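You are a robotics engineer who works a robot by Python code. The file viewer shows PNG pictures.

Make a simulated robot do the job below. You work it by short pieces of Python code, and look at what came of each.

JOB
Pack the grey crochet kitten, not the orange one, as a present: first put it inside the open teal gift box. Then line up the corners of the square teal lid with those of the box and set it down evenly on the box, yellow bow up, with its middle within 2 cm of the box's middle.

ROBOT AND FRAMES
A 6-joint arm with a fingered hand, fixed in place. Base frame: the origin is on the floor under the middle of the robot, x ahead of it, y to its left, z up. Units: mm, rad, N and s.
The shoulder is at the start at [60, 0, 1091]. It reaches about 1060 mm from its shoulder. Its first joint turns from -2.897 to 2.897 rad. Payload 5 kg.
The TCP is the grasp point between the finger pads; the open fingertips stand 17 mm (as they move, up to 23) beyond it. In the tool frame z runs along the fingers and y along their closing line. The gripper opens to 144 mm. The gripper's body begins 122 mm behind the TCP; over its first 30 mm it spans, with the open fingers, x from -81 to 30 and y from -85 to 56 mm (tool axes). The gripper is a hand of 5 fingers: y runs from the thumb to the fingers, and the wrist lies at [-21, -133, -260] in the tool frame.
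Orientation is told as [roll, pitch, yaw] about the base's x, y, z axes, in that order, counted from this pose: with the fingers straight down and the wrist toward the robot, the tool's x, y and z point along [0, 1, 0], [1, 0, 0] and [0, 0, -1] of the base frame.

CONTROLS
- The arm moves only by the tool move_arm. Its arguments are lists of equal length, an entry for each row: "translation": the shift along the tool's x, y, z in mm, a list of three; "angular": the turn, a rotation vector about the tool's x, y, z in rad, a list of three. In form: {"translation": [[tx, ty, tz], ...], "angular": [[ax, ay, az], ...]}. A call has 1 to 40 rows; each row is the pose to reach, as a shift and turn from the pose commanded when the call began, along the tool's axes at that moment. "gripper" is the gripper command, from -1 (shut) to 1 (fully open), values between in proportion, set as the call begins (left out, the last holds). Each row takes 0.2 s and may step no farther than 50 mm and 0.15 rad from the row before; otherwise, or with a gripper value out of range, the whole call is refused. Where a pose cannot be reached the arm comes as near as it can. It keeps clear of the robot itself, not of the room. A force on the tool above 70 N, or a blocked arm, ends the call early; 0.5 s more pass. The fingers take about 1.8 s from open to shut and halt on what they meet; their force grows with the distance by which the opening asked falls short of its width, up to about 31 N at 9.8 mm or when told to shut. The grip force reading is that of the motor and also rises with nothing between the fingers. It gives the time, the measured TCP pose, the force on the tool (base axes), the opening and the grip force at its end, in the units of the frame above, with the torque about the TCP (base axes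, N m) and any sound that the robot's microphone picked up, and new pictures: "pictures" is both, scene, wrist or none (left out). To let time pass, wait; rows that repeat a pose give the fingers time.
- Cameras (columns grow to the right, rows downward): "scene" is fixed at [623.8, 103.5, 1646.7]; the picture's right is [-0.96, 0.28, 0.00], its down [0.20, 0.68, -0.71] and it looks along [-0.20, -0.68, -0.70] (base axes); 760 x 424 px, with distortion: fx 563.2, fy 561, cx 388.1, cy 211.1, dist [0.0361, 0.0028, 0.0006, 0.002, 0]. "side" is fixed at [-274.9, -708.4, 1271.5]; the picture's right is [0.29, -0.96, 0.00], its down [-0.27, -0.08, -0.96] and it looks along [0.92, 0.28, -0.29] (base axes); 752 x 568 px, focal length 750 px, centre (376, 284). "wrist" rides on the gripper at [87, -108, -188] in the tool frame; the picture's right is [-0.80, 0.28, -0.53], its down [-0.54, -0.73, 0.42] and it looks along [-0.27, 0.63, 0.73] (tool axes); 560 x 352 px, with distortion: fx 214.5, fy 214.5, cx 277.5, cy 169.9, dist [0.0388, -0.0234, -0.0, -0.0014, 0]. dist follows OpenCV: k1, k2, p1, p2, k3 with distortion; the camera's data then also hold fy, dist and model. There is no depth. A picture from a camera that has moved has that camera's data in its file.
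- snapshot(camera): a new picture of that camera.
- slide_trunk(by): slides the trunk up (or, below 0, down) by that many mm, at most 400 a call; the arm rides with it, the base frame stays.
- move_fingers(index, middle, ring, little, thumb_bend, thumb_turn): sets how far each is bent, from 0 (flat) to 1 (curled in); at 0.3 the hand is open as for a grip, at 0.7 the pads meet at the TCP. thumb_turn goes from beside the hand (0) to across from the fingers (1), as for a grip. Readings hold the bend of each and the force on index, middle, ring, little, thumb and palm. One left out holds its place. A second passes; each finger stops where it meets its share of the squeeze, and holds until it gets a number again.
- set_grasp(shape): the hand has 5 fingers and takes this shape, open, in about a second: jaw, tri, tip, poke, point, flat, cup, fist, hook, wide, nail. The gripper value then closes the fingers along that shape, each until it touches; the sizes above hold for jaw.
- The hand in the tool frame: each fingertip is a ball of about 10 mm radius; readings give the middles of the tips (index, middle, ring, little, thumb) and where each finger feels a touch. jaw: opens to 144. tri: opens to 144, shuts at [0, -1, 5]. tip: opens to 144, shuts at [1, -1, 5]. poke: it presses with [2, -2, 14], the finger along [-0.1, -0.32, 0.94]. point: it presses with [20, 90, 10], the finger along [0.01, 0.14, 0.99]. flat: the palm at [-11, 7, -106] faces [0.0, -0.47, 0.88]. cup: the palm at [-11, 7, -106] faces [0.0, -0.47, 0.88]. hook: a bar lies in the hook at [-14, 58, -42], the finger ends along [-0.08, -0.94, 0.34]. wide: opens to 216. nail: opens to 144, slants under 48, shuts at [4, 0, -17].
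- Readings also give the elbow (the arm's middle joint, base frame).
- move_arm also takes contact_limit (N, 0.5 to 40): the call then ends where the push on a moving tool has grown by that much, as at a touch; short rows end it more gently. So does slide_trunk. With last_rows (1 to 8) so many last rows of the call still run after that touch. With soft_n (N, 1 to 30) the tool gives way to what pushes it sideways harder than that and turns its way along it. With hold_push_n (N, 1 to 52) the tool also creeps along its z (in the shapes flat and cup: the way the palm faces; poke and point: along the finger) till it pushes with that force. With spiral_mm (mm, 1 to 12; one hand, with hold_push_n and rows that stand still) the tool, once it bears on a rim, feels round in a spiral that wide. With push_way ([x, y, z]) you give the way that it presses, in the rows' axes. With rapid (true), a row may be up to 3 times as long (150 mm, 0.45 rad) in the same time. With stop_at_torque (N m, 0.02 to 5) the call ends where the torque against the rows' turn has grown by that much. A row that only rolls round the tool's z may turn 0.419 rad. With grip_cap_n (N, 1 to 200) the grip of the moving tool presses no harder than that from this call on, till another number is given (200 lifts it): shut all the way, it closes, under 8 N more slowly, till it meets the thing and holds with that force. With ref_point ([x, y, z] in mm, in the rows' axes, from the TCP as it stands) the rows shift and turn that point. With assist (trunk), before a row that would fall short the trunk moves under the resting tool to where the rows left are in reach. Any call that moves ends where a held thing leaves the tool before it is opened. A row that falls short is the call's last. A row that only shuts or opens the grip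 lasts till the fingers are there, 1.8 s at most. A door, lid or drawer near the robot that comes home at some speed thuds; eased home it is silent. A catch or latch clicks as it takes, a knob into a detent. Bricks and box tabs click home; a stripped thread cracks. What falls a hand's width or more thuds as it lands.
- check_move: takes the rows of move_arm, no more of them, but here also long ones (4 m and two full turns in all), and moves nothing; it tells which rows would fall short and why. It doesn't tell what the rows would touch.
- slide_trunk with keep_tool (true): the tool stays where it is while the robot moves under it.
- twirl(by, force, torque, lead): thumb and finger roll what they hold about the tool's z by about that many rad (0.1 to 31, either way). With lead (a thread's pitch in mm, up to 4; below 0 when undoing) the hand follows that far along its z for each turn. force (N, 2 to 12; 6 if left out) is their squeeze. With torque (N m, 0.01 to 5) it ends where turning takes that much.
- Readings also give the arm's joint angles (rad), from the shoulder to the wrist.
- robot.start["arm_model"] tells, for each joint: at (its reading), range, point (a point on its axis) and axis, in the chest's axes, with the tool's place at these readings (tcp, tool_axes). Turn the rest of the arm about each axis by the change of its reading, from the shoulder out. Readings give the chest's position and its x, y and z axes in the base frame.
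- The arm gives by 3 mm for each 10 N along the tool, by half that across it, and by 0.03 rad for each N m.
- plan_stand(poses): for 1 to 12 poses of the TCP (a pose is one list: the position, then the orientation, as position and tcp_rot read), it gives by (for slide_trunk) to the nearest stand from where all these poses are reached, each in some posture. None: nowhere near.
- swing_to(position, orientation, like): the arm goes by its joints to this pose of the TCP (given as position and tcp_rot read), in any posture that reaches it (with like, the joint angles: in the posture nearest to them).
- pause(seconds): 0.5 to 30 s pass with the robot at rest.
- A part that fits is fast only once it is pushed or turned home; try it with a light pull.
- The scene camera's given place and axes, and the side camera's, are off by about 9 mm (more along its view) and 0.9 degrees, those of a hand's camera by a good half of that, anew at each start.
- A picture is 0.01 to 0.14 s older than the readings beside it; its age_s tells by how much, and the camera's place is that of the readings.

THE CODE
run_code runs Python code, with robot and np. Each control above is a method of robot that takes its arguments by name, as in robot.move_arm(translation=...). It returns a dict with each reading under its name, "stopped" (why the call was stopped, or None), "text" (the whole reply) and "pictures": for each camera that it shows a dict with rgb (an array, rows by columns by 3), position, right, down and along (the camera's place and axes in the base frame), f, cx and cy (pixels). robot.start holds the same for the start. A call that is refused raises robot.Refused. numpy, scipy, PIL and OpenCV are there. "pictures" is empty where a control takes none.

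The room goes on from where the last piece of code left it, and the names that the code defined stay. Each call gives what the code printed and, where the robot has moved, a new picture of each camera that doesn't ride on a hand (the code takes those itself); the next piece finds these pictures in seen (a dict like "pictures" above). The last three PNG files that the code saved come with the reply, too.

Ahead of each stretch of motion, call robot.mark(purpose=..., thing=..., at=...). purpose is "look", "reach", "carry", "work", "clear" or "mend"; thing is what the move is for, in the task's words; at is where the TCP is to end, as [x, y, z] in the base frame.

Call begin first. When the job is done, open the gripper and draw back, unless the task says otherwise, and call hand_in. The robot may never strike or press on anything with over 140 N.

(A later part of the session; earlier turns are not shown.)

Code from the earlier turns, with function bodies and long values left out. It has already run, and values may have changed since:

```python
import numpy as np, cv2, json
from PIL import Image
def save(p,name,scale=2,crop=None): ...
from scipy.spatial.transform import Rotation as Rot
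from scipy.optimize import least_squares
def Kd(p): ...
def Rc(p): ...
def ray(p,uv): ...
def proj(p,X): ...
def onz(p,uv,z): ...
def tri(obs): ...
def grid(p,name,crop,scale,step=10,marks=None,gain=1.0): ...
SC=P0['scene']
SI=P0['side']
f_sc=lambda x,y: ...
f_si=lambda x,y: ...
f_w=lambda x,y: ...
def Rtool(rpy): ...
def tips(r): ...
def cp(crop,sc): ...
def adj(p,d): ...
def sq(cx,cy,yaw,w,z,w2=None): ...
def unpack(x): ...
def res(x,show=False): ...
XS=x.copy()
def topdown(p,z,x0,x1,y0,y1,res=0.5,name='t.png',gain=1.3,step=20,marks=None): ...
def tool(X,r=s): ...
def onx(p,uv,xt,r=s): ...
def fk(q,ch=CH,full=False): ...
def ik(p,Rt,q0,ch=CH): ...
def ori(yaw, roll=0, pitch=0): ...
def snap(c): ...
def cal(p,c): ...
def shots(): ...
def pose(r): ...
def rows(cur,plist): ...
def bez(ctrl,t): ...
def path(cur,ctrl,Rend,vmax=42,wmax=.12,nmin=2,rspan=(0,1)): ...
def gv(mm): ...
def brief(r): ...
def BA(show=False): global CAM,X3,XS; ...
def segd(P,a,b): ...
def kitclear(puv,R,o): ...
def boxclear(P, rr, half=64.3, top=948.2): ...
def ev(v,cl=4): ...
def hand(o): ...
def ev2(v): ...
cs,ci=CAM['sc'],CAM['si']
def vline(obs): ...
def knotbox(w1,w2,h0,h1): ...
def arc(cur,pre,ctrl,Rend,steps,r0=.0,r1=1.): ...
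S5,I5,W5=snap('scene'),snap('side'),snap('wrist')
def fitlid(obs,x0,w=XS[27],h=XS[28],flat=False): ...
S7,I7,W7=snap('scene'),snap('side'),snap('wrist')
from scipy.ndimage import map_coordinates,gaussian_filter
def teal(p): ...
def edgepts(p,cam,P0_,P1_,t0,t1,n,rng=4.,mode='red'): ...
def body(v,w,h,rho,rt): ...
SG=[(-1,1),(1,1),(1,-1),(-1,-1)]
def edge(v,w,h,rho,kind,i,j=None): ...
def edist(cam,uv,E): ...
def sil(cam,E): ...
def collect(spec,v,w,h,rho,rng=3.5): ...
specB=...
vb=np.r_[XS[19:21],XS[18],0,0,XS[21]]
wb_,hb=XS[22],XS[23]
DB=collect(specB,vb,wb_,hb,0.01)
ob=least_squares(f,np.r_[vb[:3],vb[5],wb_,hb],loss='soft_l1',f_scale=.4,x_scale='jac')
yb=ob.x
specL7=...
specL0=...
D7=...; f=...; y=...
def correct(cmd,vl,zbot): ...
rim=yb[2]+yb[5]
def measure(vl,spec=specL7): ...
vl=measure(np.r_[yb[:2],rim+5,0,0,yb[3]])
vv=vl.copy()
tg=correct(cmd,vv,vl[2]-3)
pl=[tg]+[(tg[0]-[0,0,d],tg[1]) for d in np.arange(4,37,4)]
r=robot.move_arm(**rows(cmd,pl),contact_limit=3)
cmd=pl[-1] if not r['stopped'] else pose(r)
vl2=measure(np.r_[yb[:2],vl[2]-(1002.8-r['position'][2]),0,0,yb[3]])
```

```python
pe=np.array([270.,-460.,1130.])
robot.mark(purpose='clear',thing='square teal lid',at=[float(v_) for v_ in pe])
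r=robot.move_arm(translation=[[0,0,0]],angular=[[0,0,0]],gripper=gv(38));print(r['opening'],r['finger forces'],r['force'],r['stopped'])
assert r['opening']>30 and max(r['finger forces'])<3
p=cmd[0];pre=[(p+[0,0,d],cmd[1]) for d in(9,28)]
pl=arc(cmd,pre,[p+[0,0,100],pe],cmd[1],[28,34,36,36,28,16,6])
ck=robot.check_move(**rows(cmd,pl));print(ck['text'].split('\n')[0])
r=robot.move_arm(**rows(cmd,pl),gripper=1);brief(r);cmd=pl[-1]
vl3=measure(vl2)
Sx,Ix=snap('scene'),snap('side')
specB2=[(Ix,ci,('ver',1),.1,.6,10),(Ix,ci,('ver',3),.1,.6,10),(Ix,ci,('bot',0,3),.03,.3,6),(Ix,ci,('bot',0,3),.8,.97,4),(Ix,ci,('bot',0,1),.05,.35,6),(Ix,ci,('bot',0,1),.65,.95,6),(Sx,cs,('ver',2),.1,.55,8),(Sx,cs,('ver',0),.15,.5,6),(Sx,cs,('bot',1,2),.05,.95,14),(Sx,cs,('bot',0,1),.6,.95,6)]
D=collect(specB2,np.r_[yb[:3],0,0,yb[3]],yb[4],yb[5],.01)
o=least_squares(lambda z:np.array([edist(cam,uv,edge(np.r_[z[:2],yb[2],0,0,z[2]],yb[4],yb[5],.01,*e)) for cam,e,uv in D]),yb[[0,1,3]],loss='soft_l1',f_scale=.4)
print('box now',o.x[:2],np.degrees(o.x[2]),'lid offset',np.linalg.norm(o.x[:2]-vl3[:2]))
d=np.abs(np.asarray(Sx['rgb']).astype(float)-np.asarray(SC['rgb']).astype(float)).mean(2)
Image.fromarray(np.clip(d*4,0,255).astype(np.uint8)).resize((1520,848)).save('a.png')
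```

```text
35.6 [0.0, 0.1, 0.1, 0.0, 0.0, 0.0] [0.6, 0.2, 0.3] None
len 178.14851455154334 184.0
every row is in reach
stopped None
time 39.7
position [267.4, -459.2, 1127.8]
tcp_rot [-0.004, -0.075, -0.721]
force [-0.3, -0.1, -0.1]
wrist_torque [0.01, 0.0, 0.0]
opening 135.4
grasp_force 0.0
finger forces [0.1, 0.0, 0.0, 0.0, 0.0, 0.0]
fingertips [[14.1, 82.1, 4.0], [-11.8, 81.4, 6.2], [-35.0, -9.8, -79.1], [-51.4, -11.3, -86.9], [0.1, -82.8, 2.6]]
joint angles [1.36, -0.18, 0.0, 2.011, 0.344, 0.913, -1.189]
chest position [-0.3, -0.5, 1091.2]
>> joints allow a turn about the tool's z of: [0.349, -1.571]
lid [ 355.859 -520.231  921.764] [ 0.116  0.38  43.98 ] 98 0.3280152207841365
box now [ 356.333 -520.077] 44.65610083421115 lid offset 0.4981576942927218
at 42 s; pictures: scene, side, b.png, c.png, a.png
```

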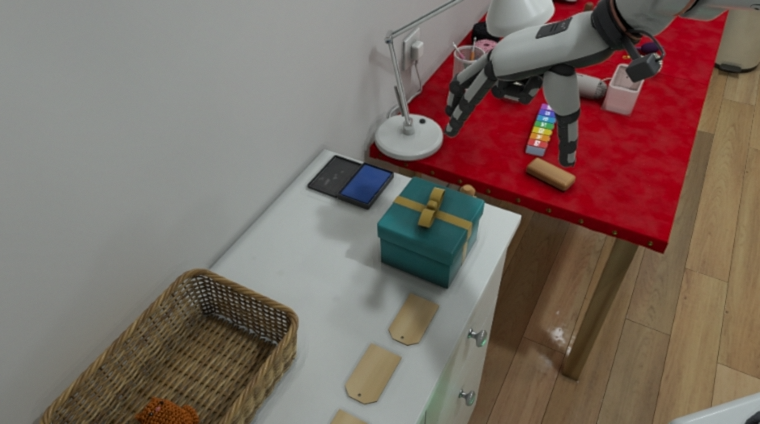

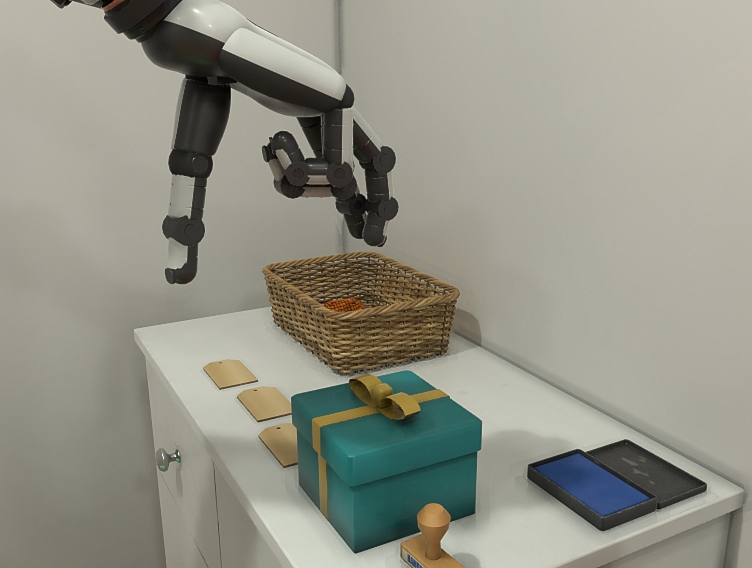

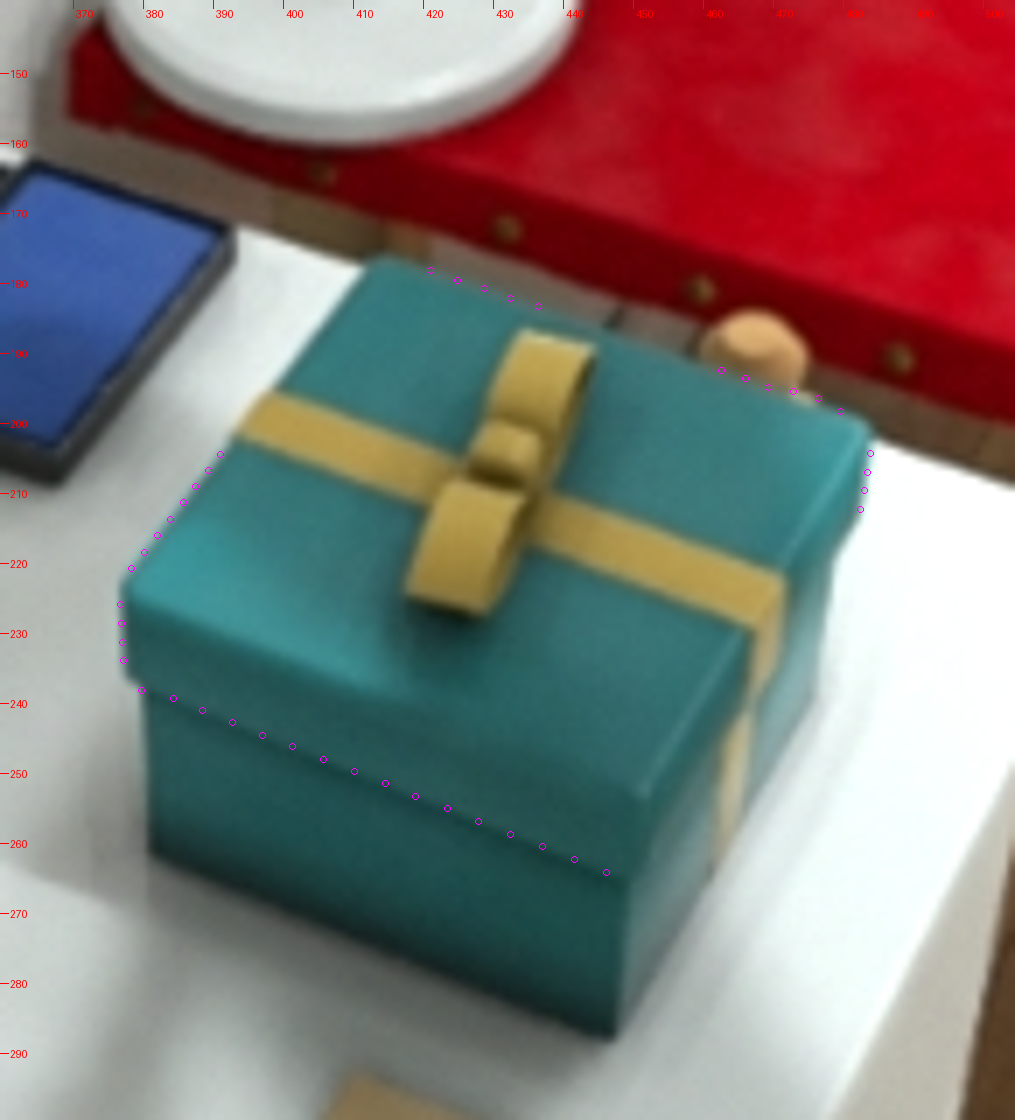

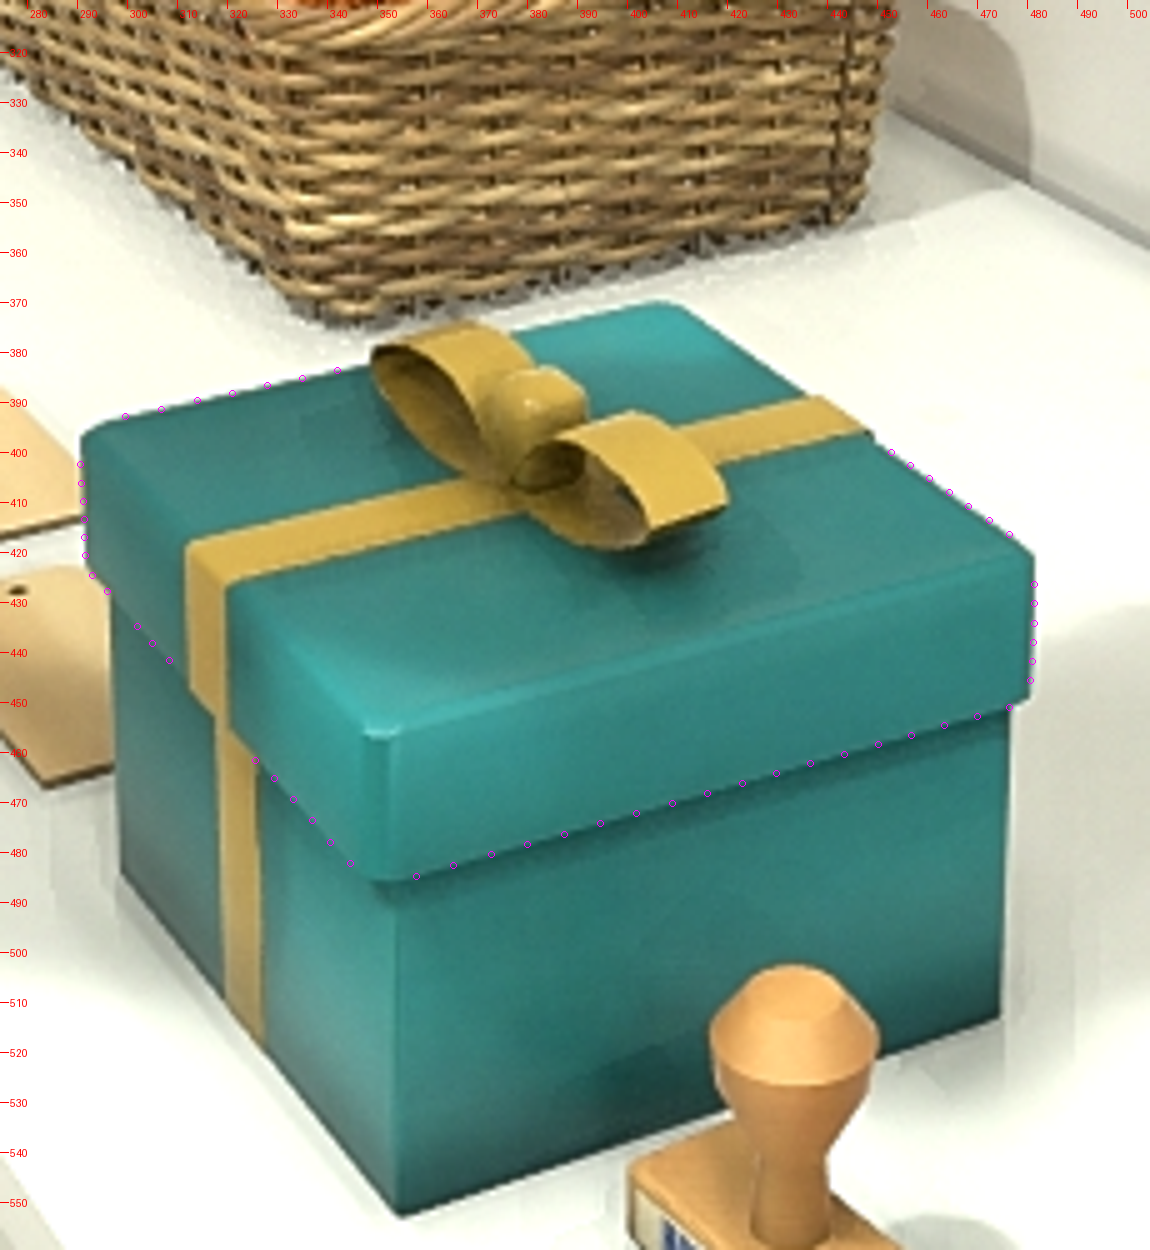

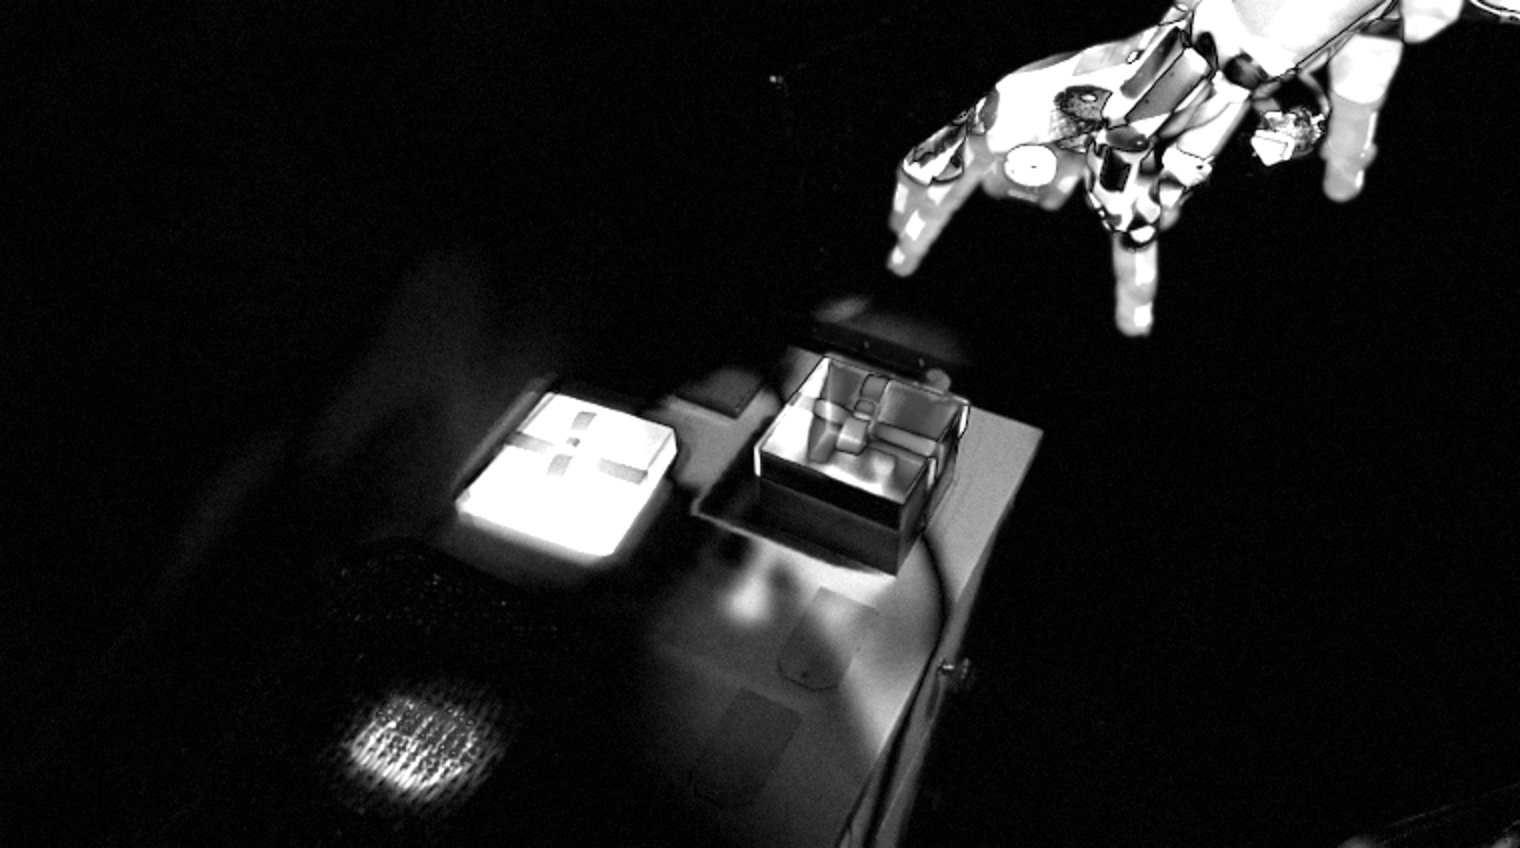

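Request:
hand_in()

```text
Handed in.
```

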